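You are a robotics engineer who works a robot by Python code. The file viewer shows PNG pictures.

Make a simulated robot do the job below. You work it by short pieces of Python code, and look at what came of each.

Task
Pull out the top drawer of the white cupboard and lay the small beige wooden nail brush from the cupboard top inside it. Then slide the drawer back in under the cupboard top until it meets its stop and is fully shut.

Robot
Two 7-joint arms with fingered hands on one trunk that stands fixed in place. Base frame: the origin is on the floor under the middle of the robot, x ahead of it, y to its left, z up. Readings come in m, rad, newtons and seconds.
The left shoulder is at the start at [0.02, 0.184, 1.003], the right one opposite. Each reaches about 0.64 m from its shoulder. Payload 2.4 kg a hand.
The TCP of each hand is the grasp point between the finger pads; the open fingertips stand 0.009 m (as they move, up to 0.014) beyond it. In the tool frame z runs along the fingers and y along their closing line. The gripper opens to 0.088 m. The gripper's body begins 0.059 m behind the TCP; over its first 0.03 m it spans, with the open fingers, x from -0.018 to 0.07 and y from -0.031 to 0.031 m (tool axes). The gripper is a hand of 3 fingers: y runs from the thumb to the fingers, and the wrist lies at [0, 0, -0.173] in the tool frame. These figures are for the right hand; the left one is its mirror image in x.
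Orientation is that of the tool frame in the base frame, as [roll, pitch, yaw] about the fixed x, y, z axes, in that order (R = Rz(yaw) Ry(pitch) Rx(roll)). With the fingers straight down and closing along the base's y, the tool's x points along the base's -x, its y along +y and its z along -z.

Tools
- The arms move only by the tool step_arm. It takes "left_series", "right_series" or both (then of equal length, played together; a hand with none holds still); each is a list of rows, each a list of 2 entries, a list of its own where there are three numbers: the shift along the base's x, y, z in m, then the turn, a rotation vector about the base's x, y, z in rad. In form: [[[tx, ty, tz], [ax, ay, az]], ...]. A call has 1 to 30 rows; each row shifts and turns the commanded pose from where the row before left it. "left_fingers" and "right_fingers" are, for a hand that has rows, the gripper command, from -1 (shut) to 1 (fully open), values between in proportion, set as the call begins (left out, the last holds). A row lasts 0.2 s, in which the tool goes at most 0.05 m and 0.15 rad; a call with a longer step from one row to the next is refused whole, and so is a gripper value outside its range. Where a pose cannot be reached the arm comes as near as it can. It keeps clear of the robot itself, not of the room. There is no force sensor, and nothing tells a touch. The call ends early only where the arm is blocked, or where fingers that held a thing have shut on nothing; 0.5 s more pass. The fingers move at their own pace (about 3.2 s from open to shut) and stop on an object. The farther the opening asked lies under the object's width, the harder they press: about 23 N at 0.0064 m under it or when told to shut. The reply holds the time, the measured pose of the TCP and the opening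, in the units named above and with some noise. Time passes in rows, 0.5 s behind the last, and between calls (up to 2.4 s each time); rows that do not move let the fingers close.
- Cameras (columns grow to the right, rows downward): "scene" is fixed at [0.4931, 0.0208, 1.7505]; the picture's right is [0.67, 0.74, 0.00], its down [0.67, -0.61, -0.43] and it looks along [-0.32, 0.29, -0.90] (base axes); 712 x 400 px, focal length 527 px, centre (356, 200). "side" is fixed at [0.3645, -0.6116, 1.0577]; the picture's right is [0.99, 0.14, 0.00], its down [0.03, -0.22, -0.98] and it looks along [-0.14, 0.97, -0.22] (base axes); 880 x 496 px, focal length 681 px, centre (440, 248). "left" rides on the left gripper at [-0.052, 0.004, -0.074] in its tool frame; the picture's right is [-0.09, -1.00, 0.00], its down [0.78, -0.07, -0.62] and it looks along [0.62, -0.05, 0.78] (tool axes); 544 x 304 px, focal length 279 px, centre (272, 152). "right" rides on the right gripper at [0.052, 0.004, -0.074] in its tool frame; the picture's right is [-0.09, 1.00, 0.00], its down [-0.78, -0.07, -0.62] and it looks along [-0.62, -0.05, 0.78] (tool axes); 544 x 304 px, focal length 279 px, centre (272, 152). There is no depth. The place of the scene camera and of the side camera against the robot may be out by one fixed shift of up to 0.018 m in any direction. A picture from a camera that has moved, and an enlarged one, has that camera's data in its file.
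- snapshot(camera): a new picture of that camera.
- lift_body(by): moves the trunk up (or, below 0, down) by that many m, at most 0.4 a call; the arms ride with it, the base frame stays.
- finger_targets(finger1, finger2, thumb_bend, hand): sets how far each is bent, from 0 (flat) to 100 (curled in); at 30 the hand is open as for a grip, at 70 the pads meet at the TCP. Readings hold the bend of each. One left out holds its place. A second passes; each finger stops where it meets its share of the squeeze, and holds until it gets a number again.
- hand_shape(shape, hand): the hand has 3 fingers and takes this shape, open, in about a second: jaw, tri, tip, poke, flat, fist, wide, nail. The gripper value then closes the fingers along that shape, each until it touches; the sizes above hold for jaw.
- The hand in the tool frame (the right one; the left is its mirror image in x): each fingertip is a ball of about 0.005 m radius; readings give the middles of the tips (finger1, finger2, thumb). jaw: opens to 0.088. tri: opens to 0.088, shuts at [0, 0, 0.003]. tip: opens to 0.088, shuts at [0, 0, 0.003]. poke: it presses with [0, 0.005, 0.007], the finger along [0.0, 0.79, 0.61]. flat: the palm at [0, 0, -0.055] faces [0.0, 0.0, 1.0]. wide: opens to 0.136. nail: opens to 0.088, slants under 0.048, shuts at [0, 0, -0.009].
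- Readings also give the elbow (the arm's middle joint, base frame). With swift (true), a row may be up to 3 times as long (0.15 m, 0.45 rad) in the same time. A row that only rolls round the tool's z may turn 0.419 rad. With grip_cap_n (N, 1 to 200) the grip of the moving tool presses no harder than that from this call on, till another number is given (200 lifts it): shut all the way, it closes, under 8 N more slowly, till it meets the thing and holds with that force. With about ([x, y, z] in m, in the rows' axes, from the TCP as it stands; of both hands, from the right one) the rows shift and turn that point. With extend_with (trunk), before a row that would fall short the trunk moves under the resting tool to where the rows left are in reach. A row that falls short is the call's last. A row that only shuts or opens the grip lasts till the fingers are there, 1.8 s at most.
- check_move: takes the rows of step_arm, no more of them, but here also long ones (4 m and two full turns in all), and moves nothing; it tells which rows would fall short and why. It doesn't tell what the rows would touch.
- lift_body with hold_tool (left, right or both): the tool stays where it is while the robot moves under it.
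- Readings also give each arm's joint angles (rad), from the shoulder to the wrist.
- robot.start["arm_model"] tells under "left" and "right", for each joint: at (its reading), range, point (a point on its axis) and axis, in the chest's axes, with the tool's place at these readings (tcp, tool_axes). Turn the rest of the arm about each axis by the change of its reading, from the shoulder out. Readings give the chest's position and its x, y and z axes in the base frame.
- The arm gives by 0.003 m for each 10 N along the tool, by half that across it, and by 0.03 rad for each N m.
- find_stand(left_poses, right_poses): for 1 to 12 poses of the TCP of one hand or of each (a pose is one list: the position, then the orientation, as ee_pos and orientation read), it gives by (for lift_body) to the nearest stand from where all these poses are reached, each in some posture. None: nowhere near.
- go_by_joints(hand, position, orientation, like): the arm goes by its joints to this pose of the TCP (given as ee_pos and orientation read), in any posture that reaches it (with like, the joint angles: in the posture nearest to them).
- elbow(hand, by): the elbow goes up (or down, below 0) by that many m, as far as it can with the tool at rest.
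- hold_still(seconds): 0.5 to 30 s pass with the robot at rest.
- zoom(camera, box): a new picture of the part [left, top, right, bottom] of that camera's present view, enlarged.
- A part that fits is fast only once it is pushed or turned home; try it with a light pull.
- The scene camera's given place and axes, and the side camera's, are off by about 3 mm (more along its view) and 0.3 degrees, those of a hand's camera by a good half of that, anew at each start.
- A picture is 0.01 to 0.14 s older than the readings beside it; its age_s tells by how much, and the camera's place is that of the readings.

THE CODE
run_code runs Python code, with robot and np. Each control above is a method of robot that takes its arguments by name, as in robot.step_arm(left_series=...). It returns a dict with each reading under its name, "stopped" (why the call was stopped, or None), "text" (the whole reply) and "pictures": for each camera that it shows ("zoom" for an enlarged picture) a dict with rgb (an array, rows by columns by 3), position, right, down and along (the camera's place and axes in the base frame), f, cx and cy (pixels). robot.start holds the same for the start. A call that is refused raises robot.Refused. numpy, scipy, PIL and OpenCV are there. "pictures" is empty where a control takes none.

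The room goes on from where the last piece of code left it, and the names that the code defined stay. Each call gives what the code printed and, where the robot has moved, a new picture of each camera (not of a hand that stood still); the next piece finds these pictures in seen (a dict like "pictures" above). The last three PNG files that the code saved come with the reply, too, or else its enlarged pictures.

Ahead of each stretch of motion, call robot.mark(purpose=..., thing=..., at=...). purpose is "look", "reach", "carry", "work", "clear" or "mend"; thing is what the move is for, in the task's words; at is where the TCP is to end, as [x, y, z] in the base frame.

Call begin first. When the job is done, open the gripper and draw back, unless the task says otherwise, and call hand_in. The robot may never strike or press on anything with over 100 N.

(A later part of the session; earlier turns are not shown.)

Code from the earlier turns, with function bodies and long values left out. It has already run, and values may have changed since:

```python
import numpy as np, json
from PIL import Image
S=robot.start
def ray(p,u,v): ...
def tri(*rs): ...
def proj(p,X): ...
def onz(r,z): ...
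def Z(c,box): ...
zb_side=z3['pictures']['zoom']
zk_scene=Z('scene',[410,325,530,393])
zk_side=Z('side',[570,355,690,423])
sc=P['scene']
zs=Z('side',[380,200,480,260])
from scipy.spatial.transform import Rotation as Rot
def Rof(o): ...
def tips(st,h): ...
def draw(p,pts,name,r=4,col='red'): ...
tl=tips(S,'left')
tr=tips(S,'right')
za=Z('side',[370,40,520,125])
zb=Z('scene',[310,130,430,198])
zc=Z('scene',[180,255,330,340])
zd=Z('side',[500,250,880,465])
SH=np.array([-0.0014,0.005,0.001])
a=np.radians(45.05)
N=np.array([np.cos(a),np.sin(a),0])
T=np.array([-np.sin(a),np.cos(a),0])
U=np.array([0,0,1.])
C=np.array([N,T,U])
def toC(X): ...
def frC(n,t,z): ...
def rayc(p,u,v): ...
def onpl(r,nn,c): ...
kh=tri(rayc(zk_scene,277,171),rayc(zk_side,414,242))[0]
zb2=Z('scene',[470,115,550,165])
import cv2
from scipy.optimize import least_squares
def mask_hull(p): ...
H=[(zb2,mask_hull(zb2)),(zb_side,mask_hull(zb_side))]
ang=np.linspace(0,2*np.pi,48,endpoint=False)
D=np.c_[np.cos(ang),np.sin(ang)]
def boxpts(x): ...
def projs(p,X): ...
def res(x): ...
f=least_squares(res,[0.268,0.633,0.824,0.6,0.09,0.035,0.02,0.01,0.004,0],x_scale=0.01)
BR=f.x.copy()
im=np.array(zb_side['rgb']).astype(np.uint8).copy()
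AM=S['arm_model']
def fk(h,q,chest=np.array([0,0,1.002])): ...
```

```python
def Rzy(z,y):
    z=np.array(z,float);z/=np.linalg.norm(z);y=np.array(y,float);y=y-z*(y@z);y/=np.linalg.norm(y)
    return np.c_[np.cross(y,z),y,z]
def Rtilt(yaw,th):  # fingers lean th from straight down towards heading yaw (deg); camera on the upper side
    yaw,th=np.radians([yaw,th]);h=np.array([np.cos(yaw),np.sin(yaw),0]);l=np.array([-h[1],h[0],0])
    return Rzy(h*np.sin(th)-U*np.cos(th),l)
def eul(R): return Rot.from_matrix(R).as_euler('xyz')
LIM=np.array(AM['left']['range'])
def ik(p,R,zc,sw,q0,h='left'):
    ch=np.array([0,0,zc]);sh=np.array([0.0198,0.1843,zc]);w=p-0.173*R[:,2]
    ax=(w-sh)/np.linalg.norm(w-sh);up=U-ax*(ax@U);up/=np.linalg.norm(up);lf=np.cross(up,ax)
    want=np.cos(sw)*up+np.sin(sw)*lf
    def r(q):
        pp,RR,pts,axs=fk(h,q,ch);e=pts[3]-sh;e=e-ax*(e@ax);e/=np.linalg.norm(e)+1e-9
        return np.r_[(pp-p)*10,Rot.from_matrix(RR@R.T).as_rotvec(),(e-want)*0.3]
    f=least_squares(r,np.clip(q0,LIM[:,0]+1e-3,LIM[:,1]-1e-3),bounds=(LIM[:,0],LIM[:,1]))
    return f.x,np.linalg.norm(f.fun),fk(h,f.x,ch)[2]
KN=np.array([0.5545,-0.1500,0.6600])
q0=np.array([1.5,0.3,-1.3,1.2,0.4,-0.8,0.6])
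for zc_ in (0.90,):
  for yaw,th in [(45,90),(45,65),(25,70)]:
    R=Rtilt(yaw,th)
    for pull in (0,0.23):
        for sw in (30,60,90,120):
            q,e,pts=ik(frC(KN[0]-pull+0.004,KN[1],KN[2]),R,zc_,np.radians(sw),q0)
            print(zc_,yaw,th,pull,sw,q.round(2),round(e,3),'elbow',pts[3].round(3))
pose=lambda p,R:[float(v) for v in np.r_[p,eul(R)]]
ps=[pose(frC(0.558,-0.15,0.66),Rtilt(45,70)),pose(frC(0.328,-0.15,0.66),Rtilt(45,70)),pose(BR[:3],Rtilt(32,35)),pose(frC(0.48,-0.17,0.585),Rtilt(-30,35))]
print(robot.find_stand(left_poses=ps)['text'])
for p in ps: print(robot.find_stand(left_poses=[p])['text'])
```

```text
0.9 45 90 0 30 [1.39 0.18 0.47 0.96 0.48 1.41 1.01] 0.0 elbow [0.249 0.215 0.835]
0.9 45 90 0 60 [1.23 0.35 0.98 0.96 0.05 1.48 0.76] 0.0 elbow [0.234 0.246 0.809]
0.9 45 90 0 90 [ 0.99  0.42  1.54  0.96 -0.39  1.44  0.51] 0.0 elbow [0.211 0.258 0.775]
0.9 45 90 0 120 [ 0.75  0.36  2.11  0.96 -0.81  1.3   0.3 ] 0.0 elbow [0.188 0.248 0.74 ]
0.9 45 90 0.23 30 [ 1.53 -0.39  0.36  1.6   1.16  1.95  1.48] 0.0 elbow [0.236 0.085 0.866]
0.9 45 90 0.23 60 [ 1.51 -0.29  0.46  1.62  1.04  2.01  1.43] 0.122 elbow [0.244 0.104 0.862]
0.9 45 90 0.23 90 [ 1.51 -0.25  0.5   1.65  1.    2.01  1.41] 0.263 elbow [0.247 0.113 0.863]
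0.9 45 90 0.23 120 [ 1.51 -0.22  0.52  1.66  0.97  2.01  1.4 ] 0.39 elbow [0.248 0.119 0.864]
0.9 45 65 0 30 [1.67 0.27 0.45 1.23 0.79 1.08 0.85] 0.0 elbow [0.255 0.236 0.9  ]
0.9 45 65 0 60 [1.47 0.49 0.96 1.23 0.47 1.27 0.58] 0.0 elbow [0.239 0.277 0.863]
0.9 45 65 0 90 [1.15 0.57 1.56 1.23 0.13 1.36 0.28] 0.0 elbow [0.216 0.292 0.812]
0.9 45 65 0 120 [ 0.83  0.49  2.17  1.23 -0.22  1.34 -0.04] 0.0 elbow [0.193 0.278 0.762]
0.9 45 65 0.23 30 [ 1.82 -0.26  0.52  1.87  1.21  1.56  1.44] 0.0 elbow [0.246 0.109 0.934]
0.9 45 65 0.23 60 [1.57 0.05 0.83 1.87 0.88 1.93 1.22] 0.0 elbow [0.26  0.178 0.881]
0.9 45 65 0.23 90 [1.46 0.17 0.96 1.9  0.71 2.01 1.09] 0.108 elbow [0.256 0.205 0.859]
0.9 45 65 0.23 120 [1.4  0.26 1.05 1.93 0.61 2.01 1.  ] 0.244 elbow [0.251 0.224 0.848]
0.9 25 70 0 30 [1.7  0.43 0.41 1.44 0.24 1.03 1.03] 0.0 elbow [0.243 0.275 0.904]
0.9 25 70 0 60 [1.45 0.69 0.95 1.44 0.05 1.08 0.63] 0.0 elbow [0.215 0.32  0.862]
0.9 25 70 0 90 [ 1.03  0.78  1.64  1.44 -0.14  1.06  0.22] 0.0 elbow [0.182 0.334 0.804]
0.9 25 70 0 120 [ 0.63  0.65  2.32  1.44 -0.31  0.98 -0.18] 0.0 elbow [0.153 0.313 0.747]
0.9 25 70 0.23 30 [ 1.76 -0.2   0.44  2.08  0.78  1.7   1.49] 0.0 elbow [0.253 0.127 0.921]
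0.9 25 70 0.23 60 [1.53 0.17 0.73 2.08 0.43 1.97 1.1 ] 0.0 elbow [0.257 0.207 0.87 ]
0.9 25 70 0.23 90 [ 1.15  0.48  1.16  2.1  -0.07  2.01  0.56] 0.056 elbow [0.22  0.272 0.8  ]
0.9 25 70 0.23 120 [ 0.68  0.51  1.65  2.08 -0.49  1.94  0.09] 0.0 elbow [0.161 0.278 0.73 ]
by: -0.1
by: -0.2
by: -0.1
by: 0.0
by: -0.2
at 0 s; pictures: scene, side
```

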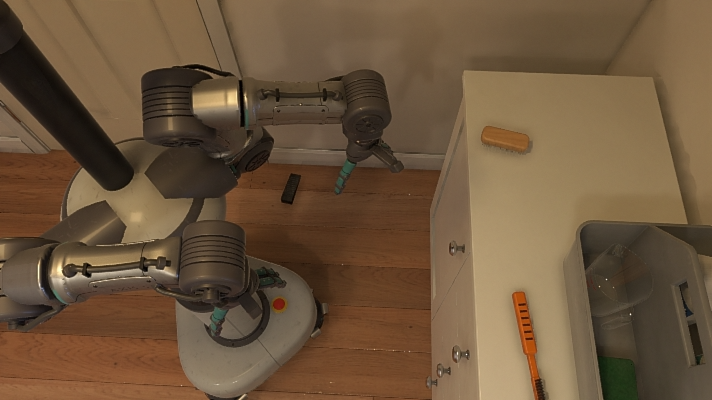

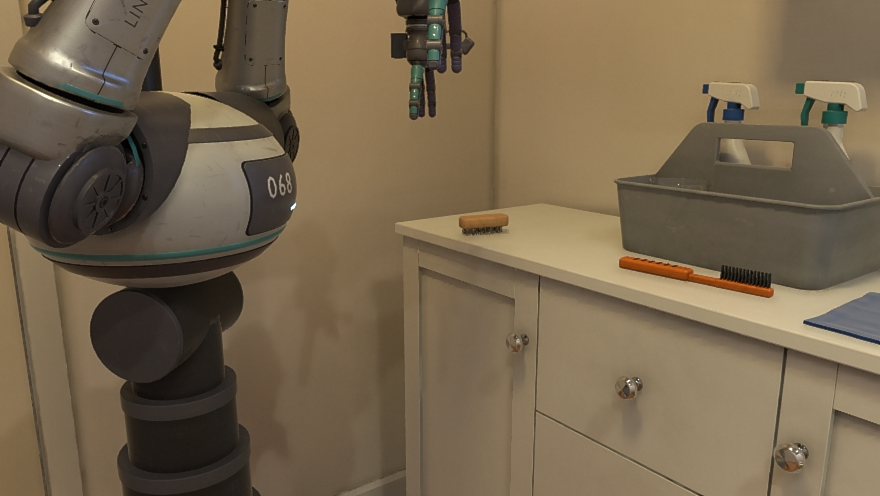

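```python
def boxd(Pc,lo,hi):
    d=np.maximum(np.maximum(np.array(lo)-Pc,Pc-np.array(hi)),0);return np.linalg.norm(d,axis=1)
def obst(pull):
    f=0.578-pull
    o={'top':([0.566,-0.75,0.779],[0.99,0.455,0.80]),'doorL':([0.578,0.05,0],[0.99,0.44,0.78]),'doorR':([0.578,-0.74,0],[0.99,-0.345,0.78]),
       'front':([f,-0.345,0.542],[f+0.018,0.05,0.778]),'caddy':([0.68,-0.45,0.8],[0.95,0.02,1.0]),'orange':([0.61,-0.3,0.8],[0.66,-0.05,0.835])}
    if pull>0.02:
        o['sideL']=([f,0.02,0.55],[0.6,0.04,0.765]);o['sideR']=([f,-0.335,0.55],[0.6,-0.315,0.765])
    return o
def spheres(q,zc):
    p,R,pts,axs=fk('left',q,np.array([0,0,zc]));out=[]
    def seg(a,b,r,nm):
        for s in np.linspace(0,1,8): out.append((a+(b-a)*s,r,nm))
    seg(pts[1],pts[3],0.045,'upper');seg(pts[3]-0.02*axs[3],pts[3]+0.02*axs[3],0.042,'elbow');seg(pts[4],pts[5],0.036,'fore')
    seg(pts[5]-0.015*axs[5],pts[5]+0.015*axs[5],0.033,'wrist');seg(pts[5],p-0.075*R[:,2],0.031,'hand')
    out.append((p+R@np.array([-0.055,0.004,-0.08]),0.02,'cam'))
    return out
def clear(q,zc,pull):
    sp=spheres(q,zc);Pc=np.array([toC(s[0]) for s in sp]);r=np.array([s[1] for s in sp]);best=(9,)
    for k,(lo,hi) in obst(pull).items():
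        d=boxd(Pc,lo,hi)-r;i=d.argmin()
        if d[i]<best[0]: best=(round(float(d[i]),3),sp[i][2],k)
    return best
def Rknob(tilt,az):
    tilt,az=np.radians([tilt,az]);d=-(U*np.cos(az)+T*np.sin(az))
    z=N*np.cos(tilt)+d*np.sin(tilt);y=T*np.cos(az)-U*np.sin(az);return Rzy(z,y)
for zc_ in (0.88,0.92):
  for tl_,az in [(15,30),(25,0),(25,30),(25,60)]:
    R=Rknob(tl_,az)
    for pull in (0,0.22):
        for sw in (30,60,85):
            q,e,pts=ik(frC(KN[0]-pull+0.004,KN[1],KN[2]),R,zc_,np.radians(sw),q0)
            print(zc_,tl_,az,pull,sw,q.round(2),round(e,3),'elbow',pts[3].round(3),clear(q,zc_,pull))
print('brush')
for zc_ in (0.88,0.92):
  for th in (30,35,40):
    for sw in (0,30,60):
        q,e,pts=ik(BR[:3],Rtilt(32.1,th),zc_,np.radians(sw),np.array([1.5,1,0.5,0.8,0.5,1,0.5]));print(zc_,th,sw,q.round(2),round(e,3),clear(q,zc_,0.22))
print('place')
for zc_ in (0.88,0.92):
  for yaw,n_,t_ in [(-30,0.48,-0.17),(-45,0.47,-0.2),(0,0.51,-0.15),(-20,0.5,-0.18)]:
    for sw in (0,30,60):
        q,e,pts=ik(frC(n_,t_,0.585),Rtilt(yaw,35),zc_,np.radians(sw),np.array([1.5,0.3,0.5,0.8,0.5,0.3,0.5]));print(zc_,yaw,sw,q.round(2),round(e,3),clear(q,zc_,0.22))
```

```text
'top')
0.88 25 0 0 85 [1.26 0.6  1.46 1.3  0.22 1.39 0.3 ] 0.0 elbow [0.22  0.299 0.812] (0.047, 'cam', 'top')
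0.88 25 0 0.22 30 [ 1.89 -0.21  0.55  1.92  1.2   1.56  1.4 ] 0.0 elbow [0.247 0.122 0.932] (0.049, 'cam', 'front')
0.88 25 0 0.22 60 [1.62 0.11 0.86 1.92 0.88 1.94 1.17] 0.0 elbow [0.26  0.191 0.876] (0.046, 'elbow', 'front')
0.88 25 0 0.22 85 [1.53 0.21 0.97 1.94 0.75 2.01 1.06] 0.09 elbow [0.258 0.213 0.856] (0.023, 'elbow', 'front')
0.88 25 30 0 30 [1.77 0.38 0.41 1.45 0.46 1.06 1.53] 0.0 elbow [0.246 0.264 0.902] (0.049, 'cam', 'front')
0.88 25 30 0 60 [1.54 0.64 0.93 1.45 0.24 1.18 1.15] 0.0 elbow [0.223 0.311 0.858] (0.049, 'cam', 'front')
0.88 25 30 0 85 [1.2  0.74 1.49 1.45 0.04 1.22 0.83] 0.0 elbow [0.199 0.327 0.808] (0.049, 'cam', 'front')
0.88 25 30 0.22 30 [ 1.86 -0.17  0.5   2.07  0.93  1.64  2.01] 0.0 elbow [0.25  0.132 0.925] (0.049, 'cam', 'front')
0.88 25 30 0.22 60 [1.6  0.18 0.8  2.07 0.6  1.97 1.67] 0.0 elbow [0.259 0.208 0.869] (0.037, 'elbow', 'front')
0.88 25 30 0.22 85 [1.48 0.33 0.95 2.1  0.41 2.01 1.47] 0.083 elbow [0.251 0.241 0.843] (0.007, 'elbow', 'front')
0.88 25 60 0 30 [1.7  0.45 0.4  1.48 0.11 1.16 2.17] 0.0 elbow [0.241 0.279 0.885] (0.049, 'cam', 'front')
0.88 25 60 0 60 [ 1.45  0.71  0.94  1.48 -0.11  1.16  1.78] 0.0 elbow [0.211 0.325 0.842] (0.049, 'cam', 'front')
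0.88 25 60 0 85 [ 1.08  0.81  1.53  1.48 -0.28  1.1   1.45] 0.0 elbow [0.182 0.339 0.793] (0.049, 'cam', 'front')
0.88 25 60 0.22 30 [ 1.75 -0.16  0.42  2.09  0.7   1.85  2.57] 0.0 elbow [0.255 0.135 0.898] (0.049, 'cam', 'front')
0.88 25 60 0.22 60 [1.6  0.14 0.64 2.11 0.39 2.01 2.23] 0.048 elbow [0.259 0.203 0.865] (0.036, 'elbow', 'front')
0.88 25 60 0.22 85 [ 1.09  0.54  1.2   2.12 -0.3   2.01  1.51] 0.08 elbow [0.209 0.286 0.772] (-0.036, 'upper', 'front')
0.92 15 30 0 30 [1.5  0.28 0.45 1.18 0.43 1.21 1.57] 0.0 elbow [0.251 0.239 0.881] (0.061, 'hand', 'front')
0.92 15 30 0 60 [1.31 0.49 0.97 1.18 0.1  1.29 1.26] 0.0 elbow [0.23  0.278 0.848] (0.061, 'hand', 'front')
0.92 15 30 0 85 [ 1.06  0.57  1.47  1.18 -0.19  1.28  1.  ] 0.0 elbow [0.206 0.291 0.812] (0.061, 'hand', 'front')
0.92 15 30 0.22 30 [ 1.61 -0.29  0.39  1.78  0.99  1.75  2.04] 0.0 elbow [0.247 0.106 0.905] (0.061, 'hand', 'front')
0.92 15 30 0.22 60 [1.44 0.   0.67 1.79 0.64 2.01 1.78] 0.025 elbow [0.255 0.169 0.87 ] (0.051, 'elbow', 'front')
0.92 15 30 0.22 85 [1.41 0.09 0.75 1.82 0.53 2.01 1.69] 0.138 elbow [0.254 0.189 0.864] (0.039, 'elbow', 'front')
0.92 25 0 0 30 [1.59 0.25 0.46 1.15 0.77 1.07 0.87] 0.0 elbow [0.255 0.232 0.901] (0.047, 'cam', 'top')
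0.92 25 0 0 60 [1.4  0.45 0.97 1.15 0.44 1.23 0.6 ] 0.0 elbow [0.239 0.27  0.868] (0.047, 'cam', 'top')
0.92 25 0 0 85 [1.16 0.53 1.46 1.15 0.16 1.31 0.36] 0.0 elbow [0.22  0.283 0.83 ] (0.047, 'cam', 'top')
0.92 25 0 0.22 30 [ 1.74 -0.25  0.47  1.8   1.16  1.54  1.43] 0.0 elbow [0.249 0.114 0.935] (0.049, 'cam', 'front')
0.92 25 0 0.22 60 [1.5  0.07 0.8  1.8  0.81 1.89 1.2 ] 0.0 elbow [0.258 0.182 0.886] (0.049, 'cam', 'front')
0.92 25 0 0.22 85 [1.35 0.21 0.99 1.81 0.58 2.01 1.02] 0.058 elbow [0.25  0.213 0.855] (0.025, 'elbow', 'front')
0.92 25 30 0 30 [1.61 0.35 0.44 1.31 0.41 1.04 1.56] 0.0 elbow [0.249 0.257 0.906] (0.049, 'cam', 'front')
0.92 25 30 0 60 [1.39 0.59 0.96 1.31 0.16 1.14 1.21] 0.0 elbow [0.225 0.299 0.868] (0.049, 'cam', 'front')
0.92 25 30 0 85 [ 1.09  0.67  1.5   1.31 -0.05  1.15  0.91] 0.0 elbow [0.199 0.313 0.825] (0.049, 'cam', 'front')
0.92 25 30 0.22 30 [ 1.71 -0.21  0.42  1.93  0.88  1.63  2.04] 0.0 elbow [0.253 0.124 0.928] (0.049, 'cam', 'front')
0.92 25 30 0.22 60 [1.48 0.14 0.74 1.93 0.53 1.92 1.7 ] 0.0 elbow [0.256 0.2   0.879] (0.047, 'fore', 'front')
0.92 25 30 0.22 85 [1.26 0.34 1.02 1.95 0.2  2.01 1.38] 0.038 elbow [0.237 0.244 0.835] (0.004, 'elbow', 'front')
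0.92 25 60 0 30 [1.53 0.42 0.44 1.31 0.07 1.15 2.21] 0.0 elbow [0.242 0.271 0.888] (0.049, 'cam', 'front')
0.92 25 60 0 60 [ 1.3   0.65  0.99  1.31 -0.19  1.13  1.85] 0.0 elbow [0.212 0.311 0.851] (0.049, 'cam', 'front')
0.92 25 60 0 85 [ 0.98  0.72  1.54  1.31 -0.39  1.05  1.55] 0.0 elbow [0.183 0.323 0.811] (0.049, 'cam', 'front')
0.92 25 60 0.22 30 [ 1.59 -0.19  0.35  1.94  0.66  1.84  2.59] 0.0 elbow [0.253 0.129 0.9  ] (0.049, 'cam', 'front')
0.92 25 60 0.22 60 [1.42 0.15 0.64 1.94 0.27 2.01 2.19] 0.02 elbow [0.253 0.204 0.863] (0.036, 'elbow', 'front')
0.92 25 60 0.22 85 [ 1.09  0.43  1.06  1.95 -0.24  2.01  1.7 ] 0.027 elbow [0.215 0.264 0.804] (-0.017, 'elbow', 'front')
brush
0.88 30 0 [ 1.89  1.18  2.57  0.21  0.58  1.5  -2.12] 0.07 (0.061, 'hand', 'top')
0.88 30 30 [ 1.89  1.19  2.4   0.23  0.73  1.5  -2.09] 0.07 (0.061, 'hand', 'top')
0.88 30 60 [ 2.92  1.19 -0.19  0.72  2.29  1.09 -1.89] 0.0 (0.059, 'hand', 'top')
0.88 35 0 [ 2.32  1.14 -0.06  0.21  2.86  1.29 -2.18] 0.131 (0.06, 'hand', 'top')
0.88 35 30 [ 2.94  1.   -0.67  0.9   2.86  0.81 -2.07] 0.011 (0.055, 'hand', 'top')
0.88 35 60 [ 0.07  2.02  2.57  0.98  2.39  0.83 -1.87] 0.048 (0.053, 'hand', 'top')
0.88 40 0 [ 2.97  0.94 -0.74  1.05  2.86  0.65 -2.02] 0.148 (0.054, 'hand', 'top')
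0.88 40 30 [-0.09  2.15  2.39  1.04  2.86  0.66 -2.09] 0.021 (0.052, 'hand', 'top')
0.88 40 60 [ 0.2   1.98  2.53  1.03  2.27  0.79 -1.82] 0.0 (0.051, 'hand', 'top')
0.92 30 0 [ 2.68  1.03 -0.56  0.81  2.86  0.86 -2.03] 0.122 (0.061, 'hand', 'top')
0.92 30 30 [ 2.78  1.07 -0.57  0.82  2.86  0.85 -2.08] 0.0 (0.059, 'hand', 'top')
0.92 30 60 [ 2.97  1.26 -0.27  0.81  2.24  0.98 -1.86] 0.004 (0.059, 'hand', 'top')
0.92 35 0 [ 2.83  1.01 -0.68  0.99  2.86  0.68 -2.03] 0.135 (0.057, 'hand', 'top')
0.92 35 30 [ 2.92  1.06 -0.69  0.97  2.86  0.69 -2.09] 0.008 (0.055, 'hand', 'top')
0.92 35 60 [ 2.97  1.26 -0.31  0.8   2.35  0.93 -1.92] 0.073 (0.057, 'hand', 'top')
0.92 40 0 [ 2.94  1.   -0.75  1.11  2.86  0.52 -2.04] 0.147 (0.054, 'hand', 'top')
0.92 40 30 [ 2.97  1.06 -0.72  1.03  2.86  0.6  -2.1 ] 0.051 (0.053, 'hand', 'top')
0.92 40 60 [ 0.28  1.91  2.42  1.09  2.21  0.69 -1.79] 0.0 (0.051, 'hand', 'top')
place
0.88 -30 0 [ 1.81  0.23 -0.06  1.33  1.55 -0.41 -0.64] 0.0 (0.015, 'fore', 'front')
0.88 -30 30 [ 1.76  0.53  0.39  1.33  0.43 -0.11  0.09] 0.0 (0.022, 'fore', 'sideL')
0.88 -30 60 [ 1.51  0.78  0.96  1.33 -1.44 -0.32  1.57] 0.0 (-0.008, 'fore', 'sideL')
0.88 -45 0 [ 1.72  0.2  -0.03  1.09  1.13 -0.56 -0.38] 0.0 (0.019, 'fore', 'front')
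0.88 -45 30 [ 1.67  0.45  0.44  1.09  0.25 -0.37  0.1 ] 0.0 (0.026, 'fore', 'front')
0.88 -45 60 [ 1.47  0.65  1.01  1.09 -0.82 -0.46  0.78] 0.0 (0.004, 'fore', 'sideL')
0.88 0 0 [ 1.83  0.19 -0.05  1.4  -0.6   0.2   2.  ] 0.0 (0.006, 'fore', 'front')
0.88 0 30 [1.78 0.51 0.38 1.4  0.75 0.24 0.22] 0.0 (0.015, 'fore', 'front')
0.88 0 60 [ 1.53  0.77  0.95  1.4   0.95  0.52 -0.4 ] 0.0 (-0.006, 'fore', 'sideL')
0.88 -20 0 [ 1.78  0.2  -0.04  1.24  1.57 -0.31 -0.46] 0.0 (0.015, 'fore', 'front')
0.88 -20 30 [ 1.72  0.49  0.42  1.24 -0.4  -0.07  1.09] 0.0 (0.024, 'fore', 'front')
0.88 -20 60 [ 1.5   0.71  0.98  1.24 -1.63 -0.35  1.9 ] 0.0 (-0.0, 'fore', 'sideL')
0.92 -30 0 [ 1.65  0.23 -0.02  1.18  1.57 -0.41 -0.66] 0.0 (0.016, 'fore', 'front')
0.92 -30 30 [ 1.58  0.51  0.45  1.18  0.65 -0.13 -0.16] 0.0 (0.023, 'fore', 'front')
0.92 -30 60 [ 1.36  0.71  1.03  1.18 -1.33 -0.27  1.41] 0.0 (-0.002, 'fore', 'sideL')
0.92 -45 0 [ 1.55  0.2   0.    0.91  1.12 -0.56 -0.36] 0.0 (0.018, 'fore', 'front')
0.92 -45 30 [ 1.49  0.41  0.5   0.91  0.3  -0.4   0.02] 0.0 (0.024, 'fore', 'front')
0.92 -45 60 [ 1.32  0.57  1.06  0.91 -0.68 -0.45  0.59] 0.0 (0.012, 'fore', 'sideL')
0.92 0 0 [ 1.67  0.2  -0.02  1.25 -0.57  0.22  1.96] 0.0 (0.007, 'fore', 'front')
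0.92 0 30 [1.61 0.49 0.44 1.25 0.6  0.22 0.35] 0.0 (0.015, 'fore', 'front')
0.92 0 60 [ 1.37  0.71  1.01  1.25  0.87  0.45 -0.37] 0.0 (0.001, 'fore', 'sideL')
0.92 -20 0 [ 1.61  0.2  -0.01  1.07  1.57 -0.31 -0.47] 0.0 (0.015, 'fore', 'front')
0.92 -20 30 [ 1.55  0.45  0.47  1.07  0.13 -0.07  0.53] 0.0 (0.022, 'fore', 'front')
0.92 -20 60 [ 1.34  0.64  1.04  1.07 -1.55 -0.29  1.77] 0.0 (0.007, 'fore', 'sideL')
at 0 s; pictures: none, as the robot has not moved
```

```python
def ikm(p,R,zc,sw,starts):
    best=None
    for s in starts:
        q,e,pts=ik(p,R,zc,sw,np.array(s))
        if best is None or e<best[1]-1e-3: best=(q,e,pts)
        if e<1e-3: break
    return best
for zc_ in (0.90,0.93):
  for th in (27,30,35):
    for sw in (0,30,60):
        q,e,pts=ikm(BR[:3],Rtilt(32.1,th),zc_,np.radians(sw),[[2.5,1,-0.5,0.9,-0.3,-0.9,1.0]]);print(zc_,th,sw,q.round(2),round(e,3),clear(q,zc_,0.25))
for pull in (0.22,0.25,0.28):
    out=[]
    for yaw in (-50,-30,-10):
        for n_ in (0.44,0.47,0.5):
            for t_ in (-0.16,-0.2):
                cs=[]
                for sw in (10,45):
                    q,e,pts=ik(frC(n_,t_,0.585),Rtilt(yaw,30),0.91,np.radians(sw),np.array([1.5,0.3,0.5,1.0,0.5,-0.3,0.]))
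                    cs.append(clear(q,0.91,pull)[0] if e<0.01 else -1)
                out.append((min(cs),yaw,n_,t_,cs))
    print(pull,sorted(out)[::-1][:4])
def rows_between(p0,R0,p1,R1,n):
    rv=Rot.from_matrix(R1@R0.T).as_rotvec();return [[((p1-p0)/n).tolist(),(rv/n).tolist()]]*n
pl=np.array(S['left_ee_pos']);Rl=Rof(S['left_orientation'])
dz=0.09
RK=Rknob(22,20)
pk=frC(*KN)+0.004*RK[:,2]+U*dz
pre=pk-0.07*RK[:,2]
r=robot.check_move(left_series=rows_between(pl,Rl,pre,RK,12)+rows_between(pre,RK,pk,RK,2)+rows_between(pk,RK,pk-0.27*N,RK,9))
print(r['text']);print({k:v for k,v in r.items() if k not in('text','pictures')})
```

```text
0.9 27 0 [ 2.49  0.94 -0.81  0.65  0.3  -1.03  0.87] 0.0 (0.061, 'hand', 'top')
0.9 27 30 [ 2.66  1.07 -0.46  0.65 -0.3  -1.03  1.07] 0.0 (0.061, 'hand', 'top')
0.9 27 60 [ 2.76  1.22 -0.05  0.65 -0.87 -1.12  1.24] 0.0 (0.061, 'hand', 'top')
0.9 30 0 [ 2.56  0.9  -0.87  0.78  0.36 -0.92  0.81] 0.0 (0.059, 'hand', 'top')
0.9 30 30 [ 2.78  1.05 -0.57  0.78 -0.28 -0.91  1.07] 0.0 (0.059, 'hand', 'top')
0.9 30 60 [ 2.96  1.22 -0.24  0.78 -0.88 -1.02  1.27] 0.0 (0.059, 'hand', 'top')
0.9 35 0 [ 2.64  0.86 -0.94  0.94  0.49 -0.78  0.68] 0.0 (0.055, 'hand', 'top')
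0.9 35 30 [ 2.92  1.02 -0.7   0.94 -0.23 -0.75  1.03] 0.0 (0.055, 'hand', 'top')
0.9 35 60 [ 2.97  1.22 -0.28  0.77 -0.8  -0.99  1.22] 0.068 (0.057, 'hand', 'top')
0.93 27 0 [ 2.45  0.96 -0.79  0.73  0.32 -0.93  0.83] 0.0 (0.061, 'hand', 'top')
0.93 27 30 [ 2.66  1.1  -0.47  0.73 -0.31 -0.92  1.07] 0.0 (0.061, 'hand', 'top')
0.93 27 60 [ 2.79  1.28 -0.1   0.73 -0.91 -1.03  1.26] 0.0 (0.061, 'hand', 'top')
0.93 30 0 [ 2.52  0.93 -0.84  0.84  0.4  -0.83  0.76] 0.0 (0.059, 'hand', 'top')
0.93 30 30 [ 2.77  1.09 -0.57  0.84 -0.29 -0.82  1.06] 0.0 (0.059, 'hand', 'top')
0.93 30 60 [ 2.97  1.28 -0.27  0.83 -0.91 -0.95  1.29] 0.006 (0.059, 'hand', 'top')
0.93 35 0 [ 2.59  0.9  -0.91  0.98  0.54 -0.7   0.61] 0.0 (0.055, 'hand', 'top')
0.93 35 30 [ 2.9   1.07 -0.7   0.98 -0.23 -0.66  1.01] 0.0 (0.055, 'hand', 'top')
0.93 35 60 [ 2.97  1.27 -0.33  0.81 -0.8  -0.9   1.22] 0.074 (0.057, 'hand', 'top')
0.22 [(0.024, -50, 0.47, -0.2, [0.024, 0.026]), (0.023, -30, 0.5, -0.2, [0.023, 0.025]), (0.018, -10, 0.5, -0.16, [0.018, 0.022]), (0.017, -30, 0.47, -0.16, [0.018, 0.017])]
0.25 [(0.04, -50, 0.44, -0.2, [0.04, 0.041]), (0.039, -30, 0.47, -0.2, [0.039, 0.042]), (0.038, -10, 0.5, -0.2, [0.038, 0.043]), (0.034, -50, 0.47, -0.2, [0.049, 0.034])]
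0.28 [(0.049, -10, 0.47, -0.2, [0.049, 0.052]), (0.048, -10, 0.5, -0.2, [0.064, 0.048]), (0.045, -30, 0.44, -0.2, [0.05, 0.045]), (0.042, -30, 0.47, -0.2, [0.066, 0.042])]
every row is in reach
left fingertips at the last pose, as now bent (base frame): [[0.279, 0.135, 0.738], [0.278, 0.128, 0.724], [0.344, 0.066, 0.765]]
{'stopped': None, 'every row is in reach': '', 'left fingertips at the last pose, as now bent (base frame)': [[0.279, 0.135, 0.738], [0.278, 0.128, 0.724], [0.344, 0.066, 0.765]]}
at 0 s; pictures: scene, side
```

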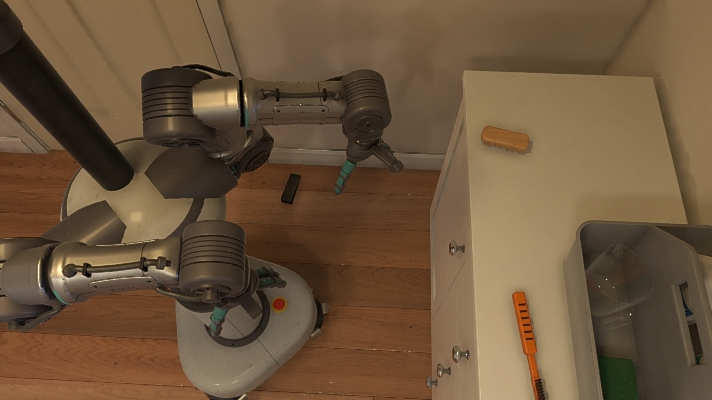

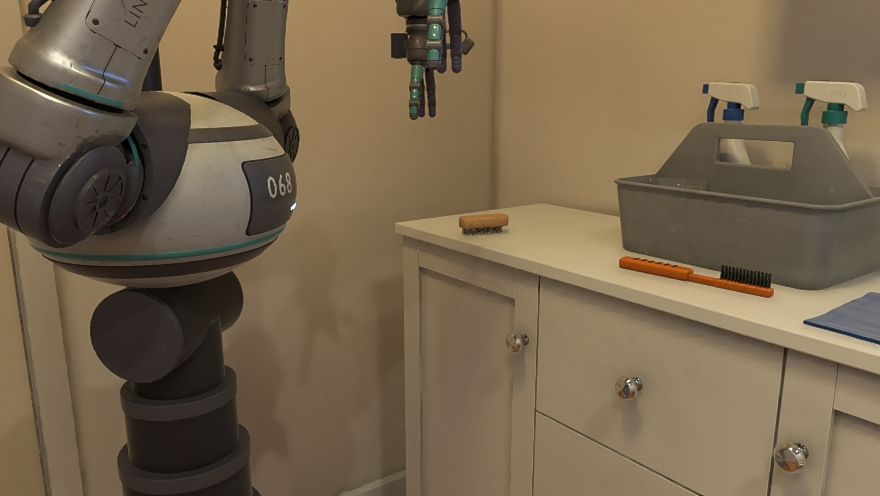

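```python
from scipy.spatial.transform import Slerp
from scipy.ndimage import gaussian_filter1d
def cur(st): return np.array(st['left_ee_pos']),Rof(st['left_orientation'])
def path(wps,v=0.04,w=0.12,blend=0.0,ease=True):
    ps=np.array([a for a,b in wps]);Rs=Rot.from_matrix([b for a,b in wps])
    seg=[max(np.linalg.norm(ps[i+1]-ps[i])/v,(Rs[i+1]*Rs[i].inv()).magnitude()/w,1e-3) for i in range(len(ps)-1)]
    s=np.r_[0,np.cumsum(seg)];M=600;ss=np.linspace(0,s[-1],M)
    Pp=np.c_[[np.interp(ss,s,ps[:,k]) for k in range(3)]].T
    RV=(Slerp(s,Rs)(ss)*Rs[0].inv()).as_rotvec()
    if blend>0:
        sg=blend/s[-1]*M
        def sm(A):
            E=np.r_[2*A[0]-A[:0:-1],A,2*A[-1]-A[-2::-1]];return gaussian_filter1d(E,sg,axis=0)[M-1:2*M-1]
        Pp,RV=sm(Pp),sm(RV)
    n=max(1,int(np.ceil(s[-1])))
    while True:
        wt=np.minimum(1,np.minimum((np.arange(n)+1)/2.4,(n-np.arange(n))/2.8)) if ease else np.ones(n)
        if wt.sum()>=s[-1]-1e-6: break
        n+=1
    u=np.r_[0,np.cumsum(wt)]/wt.sum()*s[-1]
    Pq=np.c_[[np.interp(u,ss,Pp[:,k]) for k in range(3)]].T
    Rq=Rot.from_rotvec(np.c_[[np.interp(u,ss,RV[:,k]) for k in range(3)]].T)*Rs[0]
    rows=[[(Pq[i+1]-Pq[i]).tolist(),(Rq[i+1]*Rq[i].inv()).as_rotvec().tolist()] for i in range(n)]
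    return rows,Pq,Rq.as_matrix()
def swivel(st):
    p,R=cur(st);sh=np.array(st['chest position'])+[0.0198,0.1843,0];w=p-0.173*R[:,2]
    ax=(w-sh)/np.linalg.norm(w-sh);up=U-ax*(ax@U);up/=np.linalg.norm(up);lf=np.cross(up,ax);e=np.array(st['left_elbow'])-sh
    return np.degrees(np.arctan2(e@lf,e@up))
def rep(st,pull=0):
    p,R=cur(st);print('stopped',st['stopped'],'t',st['clock'],'p',p,'C',toC(p),'z',toC(R[:,2]),'gap',st['left_finger_gap'],st['left_bend'])
    print(' tips',st['left_fingertips']);print(' q',st['left_joint angles'],'elbow',st['left_elbow'],'sw',round(swivel(st)),'chest',st['chest position'],clear(st['left_joint angles'],st['chest position'][2],pull))
pk=frC(*KN)+0.004*RK[:,2];pre=pk-0.06*RK[:,2]
robot.mark(purpose='reach',thing='knob of the top drawer',at=pk.tolist())
st=robot.lift_body(by=-0.09);rep(st)
rows,Pq,Rq=path([cur(st),(pre-0.05*RK[:,2]+0.01*U,RK),(pre,RK)],v=0.045,w=0.135,blend=1.0)
ck=robot.check_move(left_series=rows);print(len(rows),ck['text'])
if 'every row is in reach' in ck['text']:
    st=robot.step_arm(left_series=rows,left_fingers=0.5);rep(st)
```

```text
stopped None t 1.7 p [0.2095 0.2858 0.9422] C [0.3503 0.0536 0.9422] z [-0.0024  0.0032 -1.    ] gap 0.0878 [30.0, 30.0, 30.0]
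 tips [[-0.0077, 0.0491, 0.0026], [0.0085, 0.0489, 0.003], [-0.0002, -0.0503, 0.0025]]
 q [2.958, -0.41, -0.895, 1.984, 0.405, -1.386, 0.592] elbow [0.0743, 0.1055, 1.1321] sw -32 chest [0.0016, 0.0005, 0.9127] (0.263, 'cam', 'top')
15 left hand would fall short: row 2, 3, 10, 11, 12, 13 (row 2: joint 1, 2 at its end (1 is at the shoulder); short by 0.021 m and 0.105 rad; another posture of the arm reaches the last pose; with extend_with the robot looks for a place from which the rows are in reach)
left fingertips at the last pose, as now bent (base frame): [[0.426, 0.293, 0.669], [0.425, 0.285, 0.655], [0.491, 0.223, 0.696]]
at 2 s; pictures: scene, right, left, side
```

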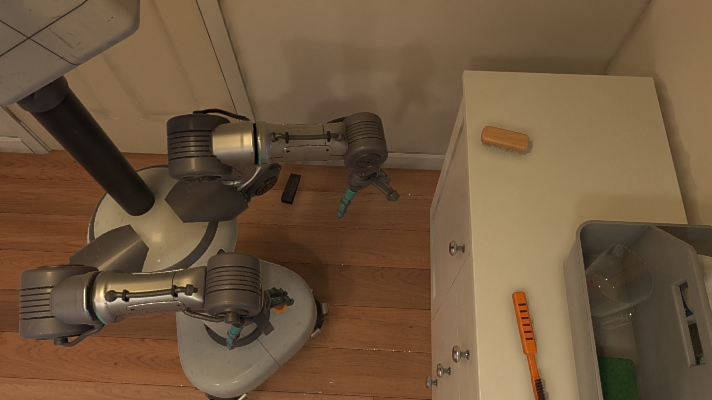

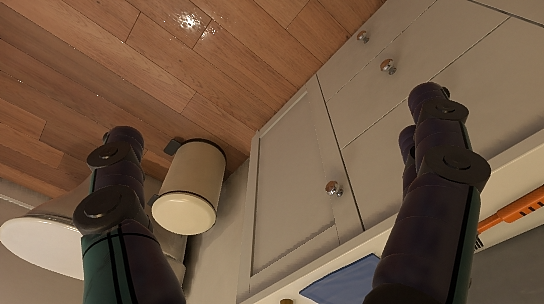

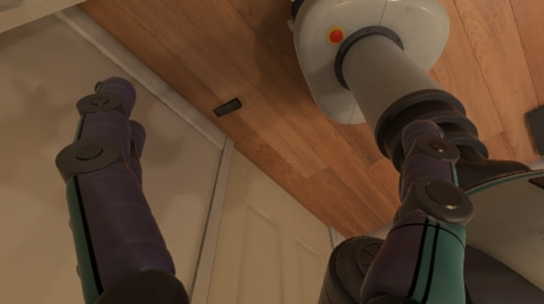

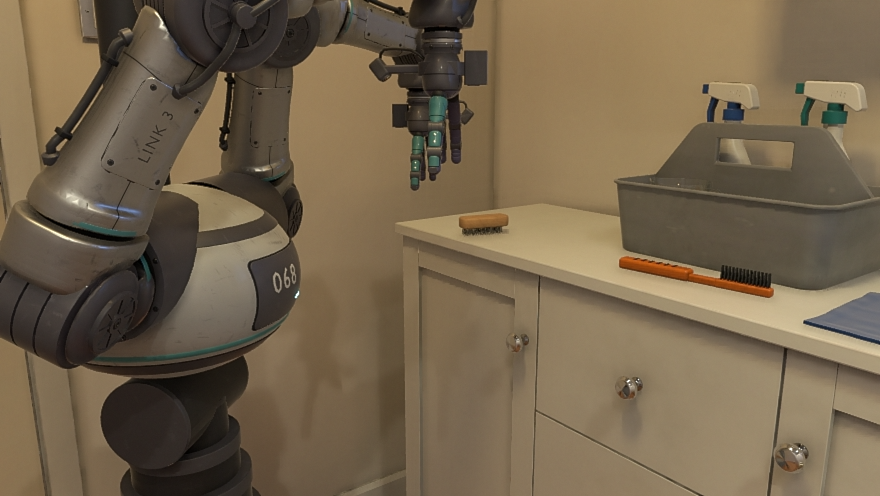

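```python
ZC=st['chest position'][2]
qs=np.array(st['left_joint angles'])
qg,e,_=ik(pre,RK,ZC,np.radians(35),np.array([1.6,0.3,0.45,1.3,0.5,1.1,1.3]));print(qg,e)
for s in np.linspace(0,1,9):
    q=qs+(qg-qs)*s;p,R,pts,_=fk('left',q,np.array([0,0,ZC]));print(round(s,2),toC(p),toC(R[:,2]),pts[3],clear(q,ZC,0))
p0,R0=cur(st)
for nm,w in {'straight':[(p0,R0),(pre,RK)],
  'fwd':[(p0,R0),(p0+(pre-p0)*0.5+0.02*N,Slerp([0,1],Rot.from_matrix([R0,RK]))(0.4).as_matrix()),(pre,RK)]}.items():
    rows,Pq,Rq=path(w,v=0.04,w=0.12,blend=1.5)
    print(nm,len(rows),robot.check_move(left_series=rows)['text'])
    q=qs
    for i,(p,R) in enumerate(zip(Pq,Rq)):
        q,e,_=ik(p,R,ZC,np.radians(-32+67*i/len(rows)),q);print('  ',q.round(2),round(e,3))
```

```text
[1.735  0.327  0.4785 1.6336 0.5358 1.3511 1.4036] 2.032290634561669e-09
0.0 [0.3497 0.0534 0.943 ] [-0.0029 -0.0001 -1.    ] [0.0775 0.1077 1.1337] (0.263, 'cam', 'top')
0.12 [0.4088 0.0218 0.8943] [ 0.1413  0.0719 -0.9874] [0.1152 0.126  1.1261] (0.198, 'cam', 'top')
0.25 [ 0.4518 -0.0216  0.8409] [ 0.2794  0.0395 -0.9594] [0.1506 0.1441 1.111 ] (0.141, 'cam', 'top')
0.38 [ 0.4767 -0.0707  0.7886] [ 0.3946 -0.068  -0.9163] [0.1821 0.1621 1.0893] (0.098, 'cam', 'top')
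0.5 [ 0.4869 -0.1176  0.7441] [ 0.4904 -0.2044 -0.8472] [0.2086 0.1798 1.0622] (0.074, 'cam', 'top')
0.62 [ 0.4894 -0.1543  0.712 ] [ 0.5858 -0.3184 -0.7453] [0.2291 0.1974 1.031 ] (0.071, 'cam', 'top')
0.75 [ 0.4915 -0.1735  0.6927] [ 0.6975 -0.3625 -0.6181] [0.2432 0.2149 0.9972] (0.077, 'cam', 'top')
0.88 [ 0.4966 -0.1702  0.6832] [ 0.8219 -0.3028 -0.4825] [0.2504 0.2323 0.9623] (0.086, 'cam', 'top')
1.0 [ 0.5026 -0.1428  0.6797] [ 0.9272 -0.1281 -0.352 ] [0.251  0.2497 0.9277] (0.1, 'cam', 'top')
straight 15 every row is in reach
left fingertips at the last pose, as now bent (base frame): [[0.425, 0.293, 0.669], [0.424, 0.285, 0.655], [0.49, 0.223, 0.696]]
   [ 2.96 -0.4  -0.88  1.98  0.39 -1.38  0.6 ] 0.003
   [ 2.97 -0.4  -0.86  2.01  0.43 -1.31  0.64] 0.017
   [ 2.97 -0.39 -0.81  2.07  0.5  -1.18  0.69] 0.036
   [ 2.97 -0.36 -0.73  2.14  0.58 -1.01  0.74] 0.049
   [ 2.97 -0.32 -0.64  2.21  0.66 -0.8   0.79] 0.055
   [ 2.97 -0.23 -0.52  2.26  0.72 -0.55  0.85] 0.049
   [ 2.97 -0.07 -0.36  2.32  0.57 -0.23  1.09] 0.014
   [ 2.89  0.05 -0.24  2.34  0.97  0.06  0.77] 0.0
   [ 2.77  0.13 -0.15  2.34  0.63  0.31  1.2 ] 0.0
   [ 2.63  0.2  -0.05  2.3   0.61  0.55  1.3 ] 0.0
   [2.47 0.25 0.04 2.24 0.6  0.76 1.36] 0.0
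   [2.29 0.28 0.14 2.14 0.6  0.95 1.4 ] 0.0
   [2.12 0.3  0.23 2.01 0.6  1.11 1.43] 0.0
   [1.95 0.3  0.32 1.85 0.59 1.23 1.45] 0.0
   [1.81 0.3  0.4  1.71 0.57 1.31 1.44] 0.0
   [1.74 0.33 0.48 1.63 0.54 1.35 1.4 ] 0.0
fwd 15 every row is in reach
left fingertips at the last pose, as now bent (base frame): [[0.426, 0.293, 0.669], [0.425, 0.285, 0.655], [0.491, 0.223, 0.696]]
   [ 2.96 -0.4  -0.88  1.98  0.39 -1.38  0.6 ] 0.003
   [ 2.97 -0.38 -0.84  2.01  0.42 -1.3   0.65] 0.013
   [ 2.97 -0.34 -0.75  2.06  0.47 -1.13  0.74] 0.019
   [ 2.97 -0.25 -0.63  2.11  0.5  -0.9   0.85] 0.012
   [ 2.95 -0.15 -0.51  2.15  0.48 -0.64  0.99] 0.0
   [ 2.89 -0.07 -0.42  2.18  0.5  -0.4   1.07] 0.0
   [ 2.82  0.02 -0.33  2.19  0.49 -0.16  1.17] 0.0
   [ 2.73  0.09 -0.23  2.2   0.67  0.07  1.07] 0.0
   [ 2.63  0.16 -0.14  2.19  0.6   0.31  1.22] 0.0
   [ 2.51  0.21 -0.05  2.17  0.59  0.53  1.29] 0.0
   [2.38 0.26 0.05 2.12 0.6  0.73 1.34] 0.0
   [2.23 0.28 0.14 2.05 0.6  0.92 1.38] 0.0
   [2.08 0.3  0.23 1.95 0.6  1.08 1.42] 0.0
   [1.93 0.3  0.33 1.81 0.59 1.21 1.44] 0.0
   [1.81 0.3  0.41 1.7  0.57 1.3  1.43] 0.0
   [1.74 0.33 0.48 1.63 0.54 1.35 1.4 ] 0.0
at 2 s; pictures: scene, side
```

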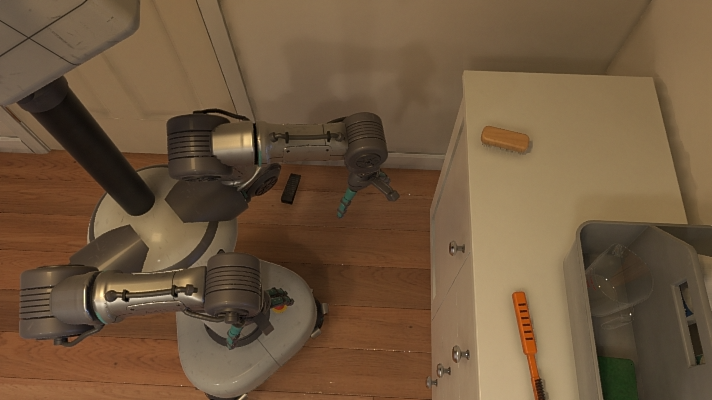

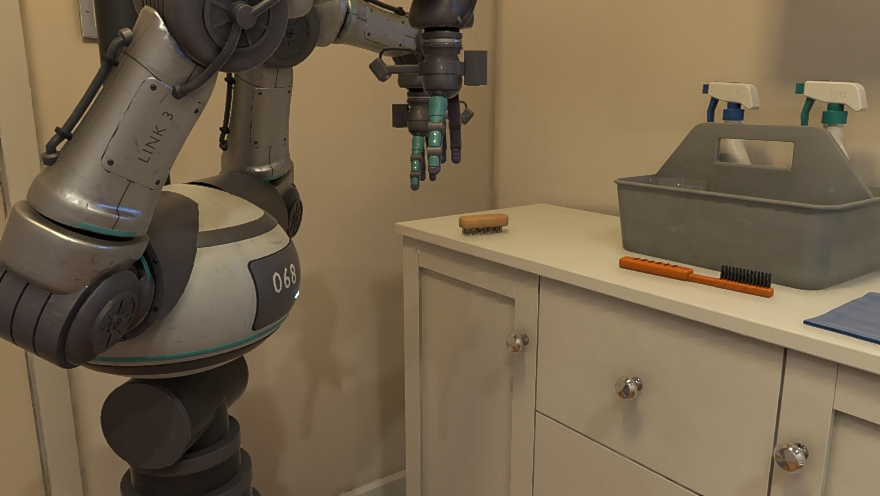

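```python
robot.mark(purpose='reach',thing='knob of the top drawer',at=pk.tolist())
st=robot.step_arm(left_series=rows,left_fingers=0.5);rep(st)
lc=robot.snapshot(camera='left')['pictures']['left']
def ring(c,r,ax1=T,ax2=U,n=16): return [c+r*(np.cos(a)*ax1+np.sin(a)*ax2) for a in np.linspace(0,2*np.pi,n,endpoint=False)]
u,v=proj(lc,frC(*KN));print(u,v)
zl=Z('left',[int(u-70),int(v-40),int(u+70),int(v+40)])
draw(zl,ring(frC(*KN),0.017)+[frC(0.545,KN[1],KN[2])],'a.png',r=2)
zs2=Z('side',[520,300,700,430]);draw(zs2,[x+SH for x in tips(st,'left')],'b.png')
```

```text
stopped None t 5.2 p [0.4559 0.2554 0.6812] C [ 0.5028 -0.1422  0.6812] z [ 0.9288 -0.1287 -0.3476] gap 0.0652 [40.0, 40.0, 40.0]
 tips [[-0.0079, 0.0378, 0.003], [0.0083, 0.0377, 0.0026], [0.0001, -0.0386, 0.0024]]
 q [1.759, 0.302, 0.44, 1.648, 0.557, 1.34, 1.44] elbow [0.2541, 0.2448, 0.9315] sw 32 chest [0.0017, 0.0005, 0.9127] (0.1, 'cam', 'top')
272.7041841151811 73.4701023361258
at 5 s; pictures: scene, left, side, a.png, b.png
```

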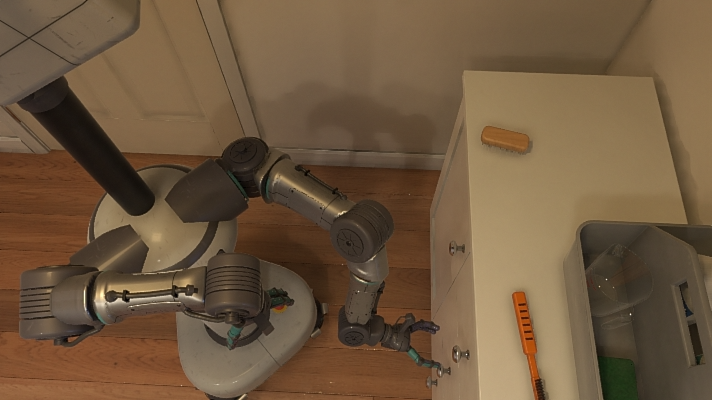

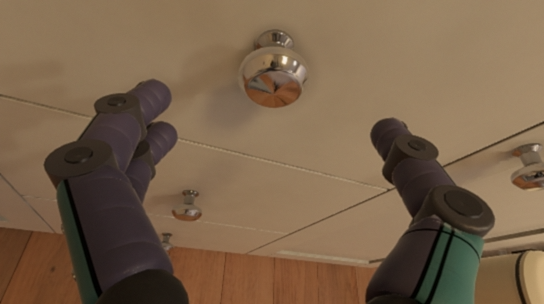

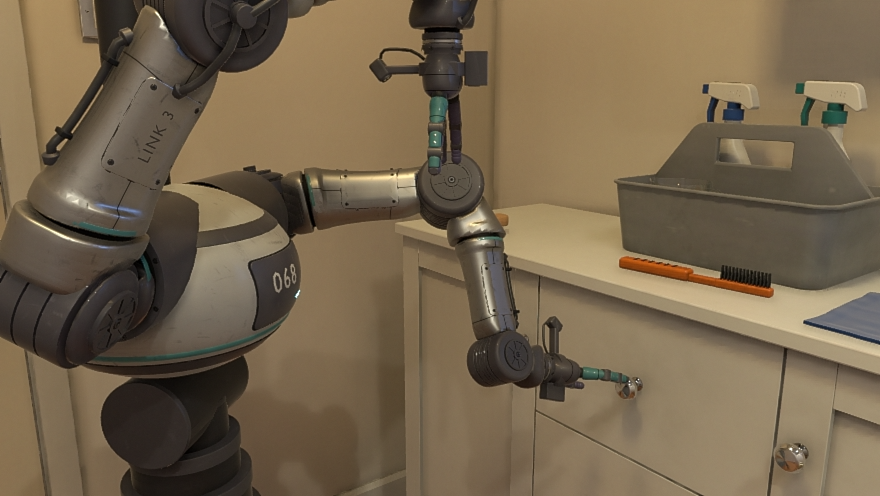

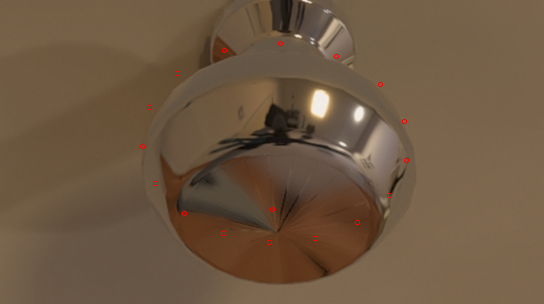

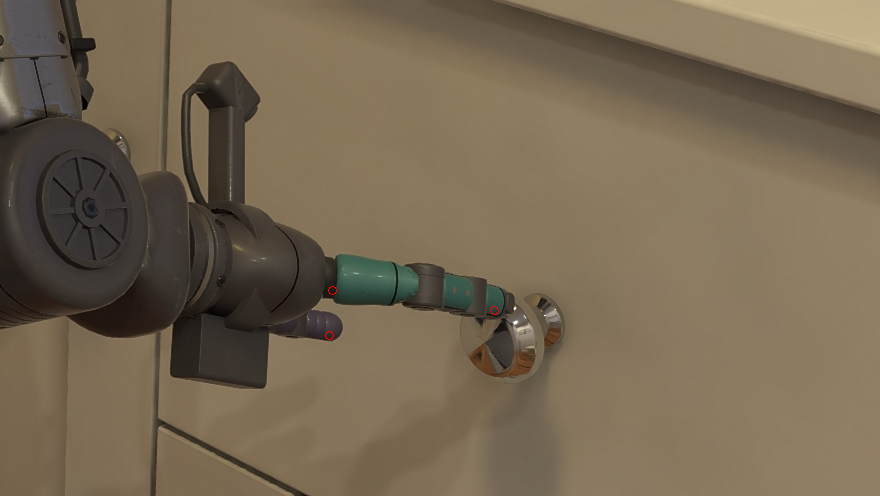

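```python
ap=toC(onpl(ray(zl,278,232),N,0.545));print(ap, 'range by size',0.034*zl['f']/274,np.linalg.norm(frC(*KN)-zl['position']))
KN=np.array([0.5545,ap[1],ap[2]])
pk=frC(*KN)+0.005*RK[:,2]
robot.mark(purpose='reach',thing='knob of the top drawer',at=pk.tolist())
rows,_,_=path([cur(st),(pk,RK)],v=0.018)
st=robot.step_arm(left_series=rows);rep(st)
zero=[[0,0,0],[0,0,0]]
st=robot.step_arm(left_series=[zero],left_fingers=-1);rep(st)
zs2=Z('side',[560,335,690,425]);zc2=Z('scene',[380,300,500,390])
```

```text
[ 0.545  -0.1524  0.6566] range by size 0.13135912408759123 0.1411775091774242
stopped None t 6.8 p [0.5028 0.287  0.6546] C [ 0.5583 -0.1531  0.6546] z [ 0.9273 -0.1268 -0.3522] gap 0.0652 [40.0, 40.0, 40.0]
 tips [[-0.0079, 0.0378, 0.003], [0.0083, 0.0377, 0.0026], [0.0001, -0.0386, 0.0024]]
 q [1.597, 0.288, 0.431, 1.241, 0.548, 1.086, 1.34] elbow [0.2558, 0.2421, 0.8965] sw 28 chest [0.0017, 0.0005, 0.9127] (0.053, 'cam', 'front')
stopped None t 9.6 p [0.5043 0.2877 0.6534] C [ 0.5599 -0.1536  0.6534] z [ 0.9279 -0.1215 -0.3525] gap 0.017 [67.0, 68.0, 61.0]
 tips [[-0.0077, 0.0089, 0.0025], [0.0081, 0.0085, 0.0022], [-0.0006, -0.0143, 0.0011]]
 q [1.59, 0.284, 0.433, 1.225, 0.553, 1.08, 1.337] elbow [0.2514, 0.2398, 0.8955] sw 28 chest [0.0015, -0.0001, 0.913] (0.053, 'cam', 'front')
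at 10 s; pictures: scene, left, side, 039_zoom.png, 040_zoom.png
```

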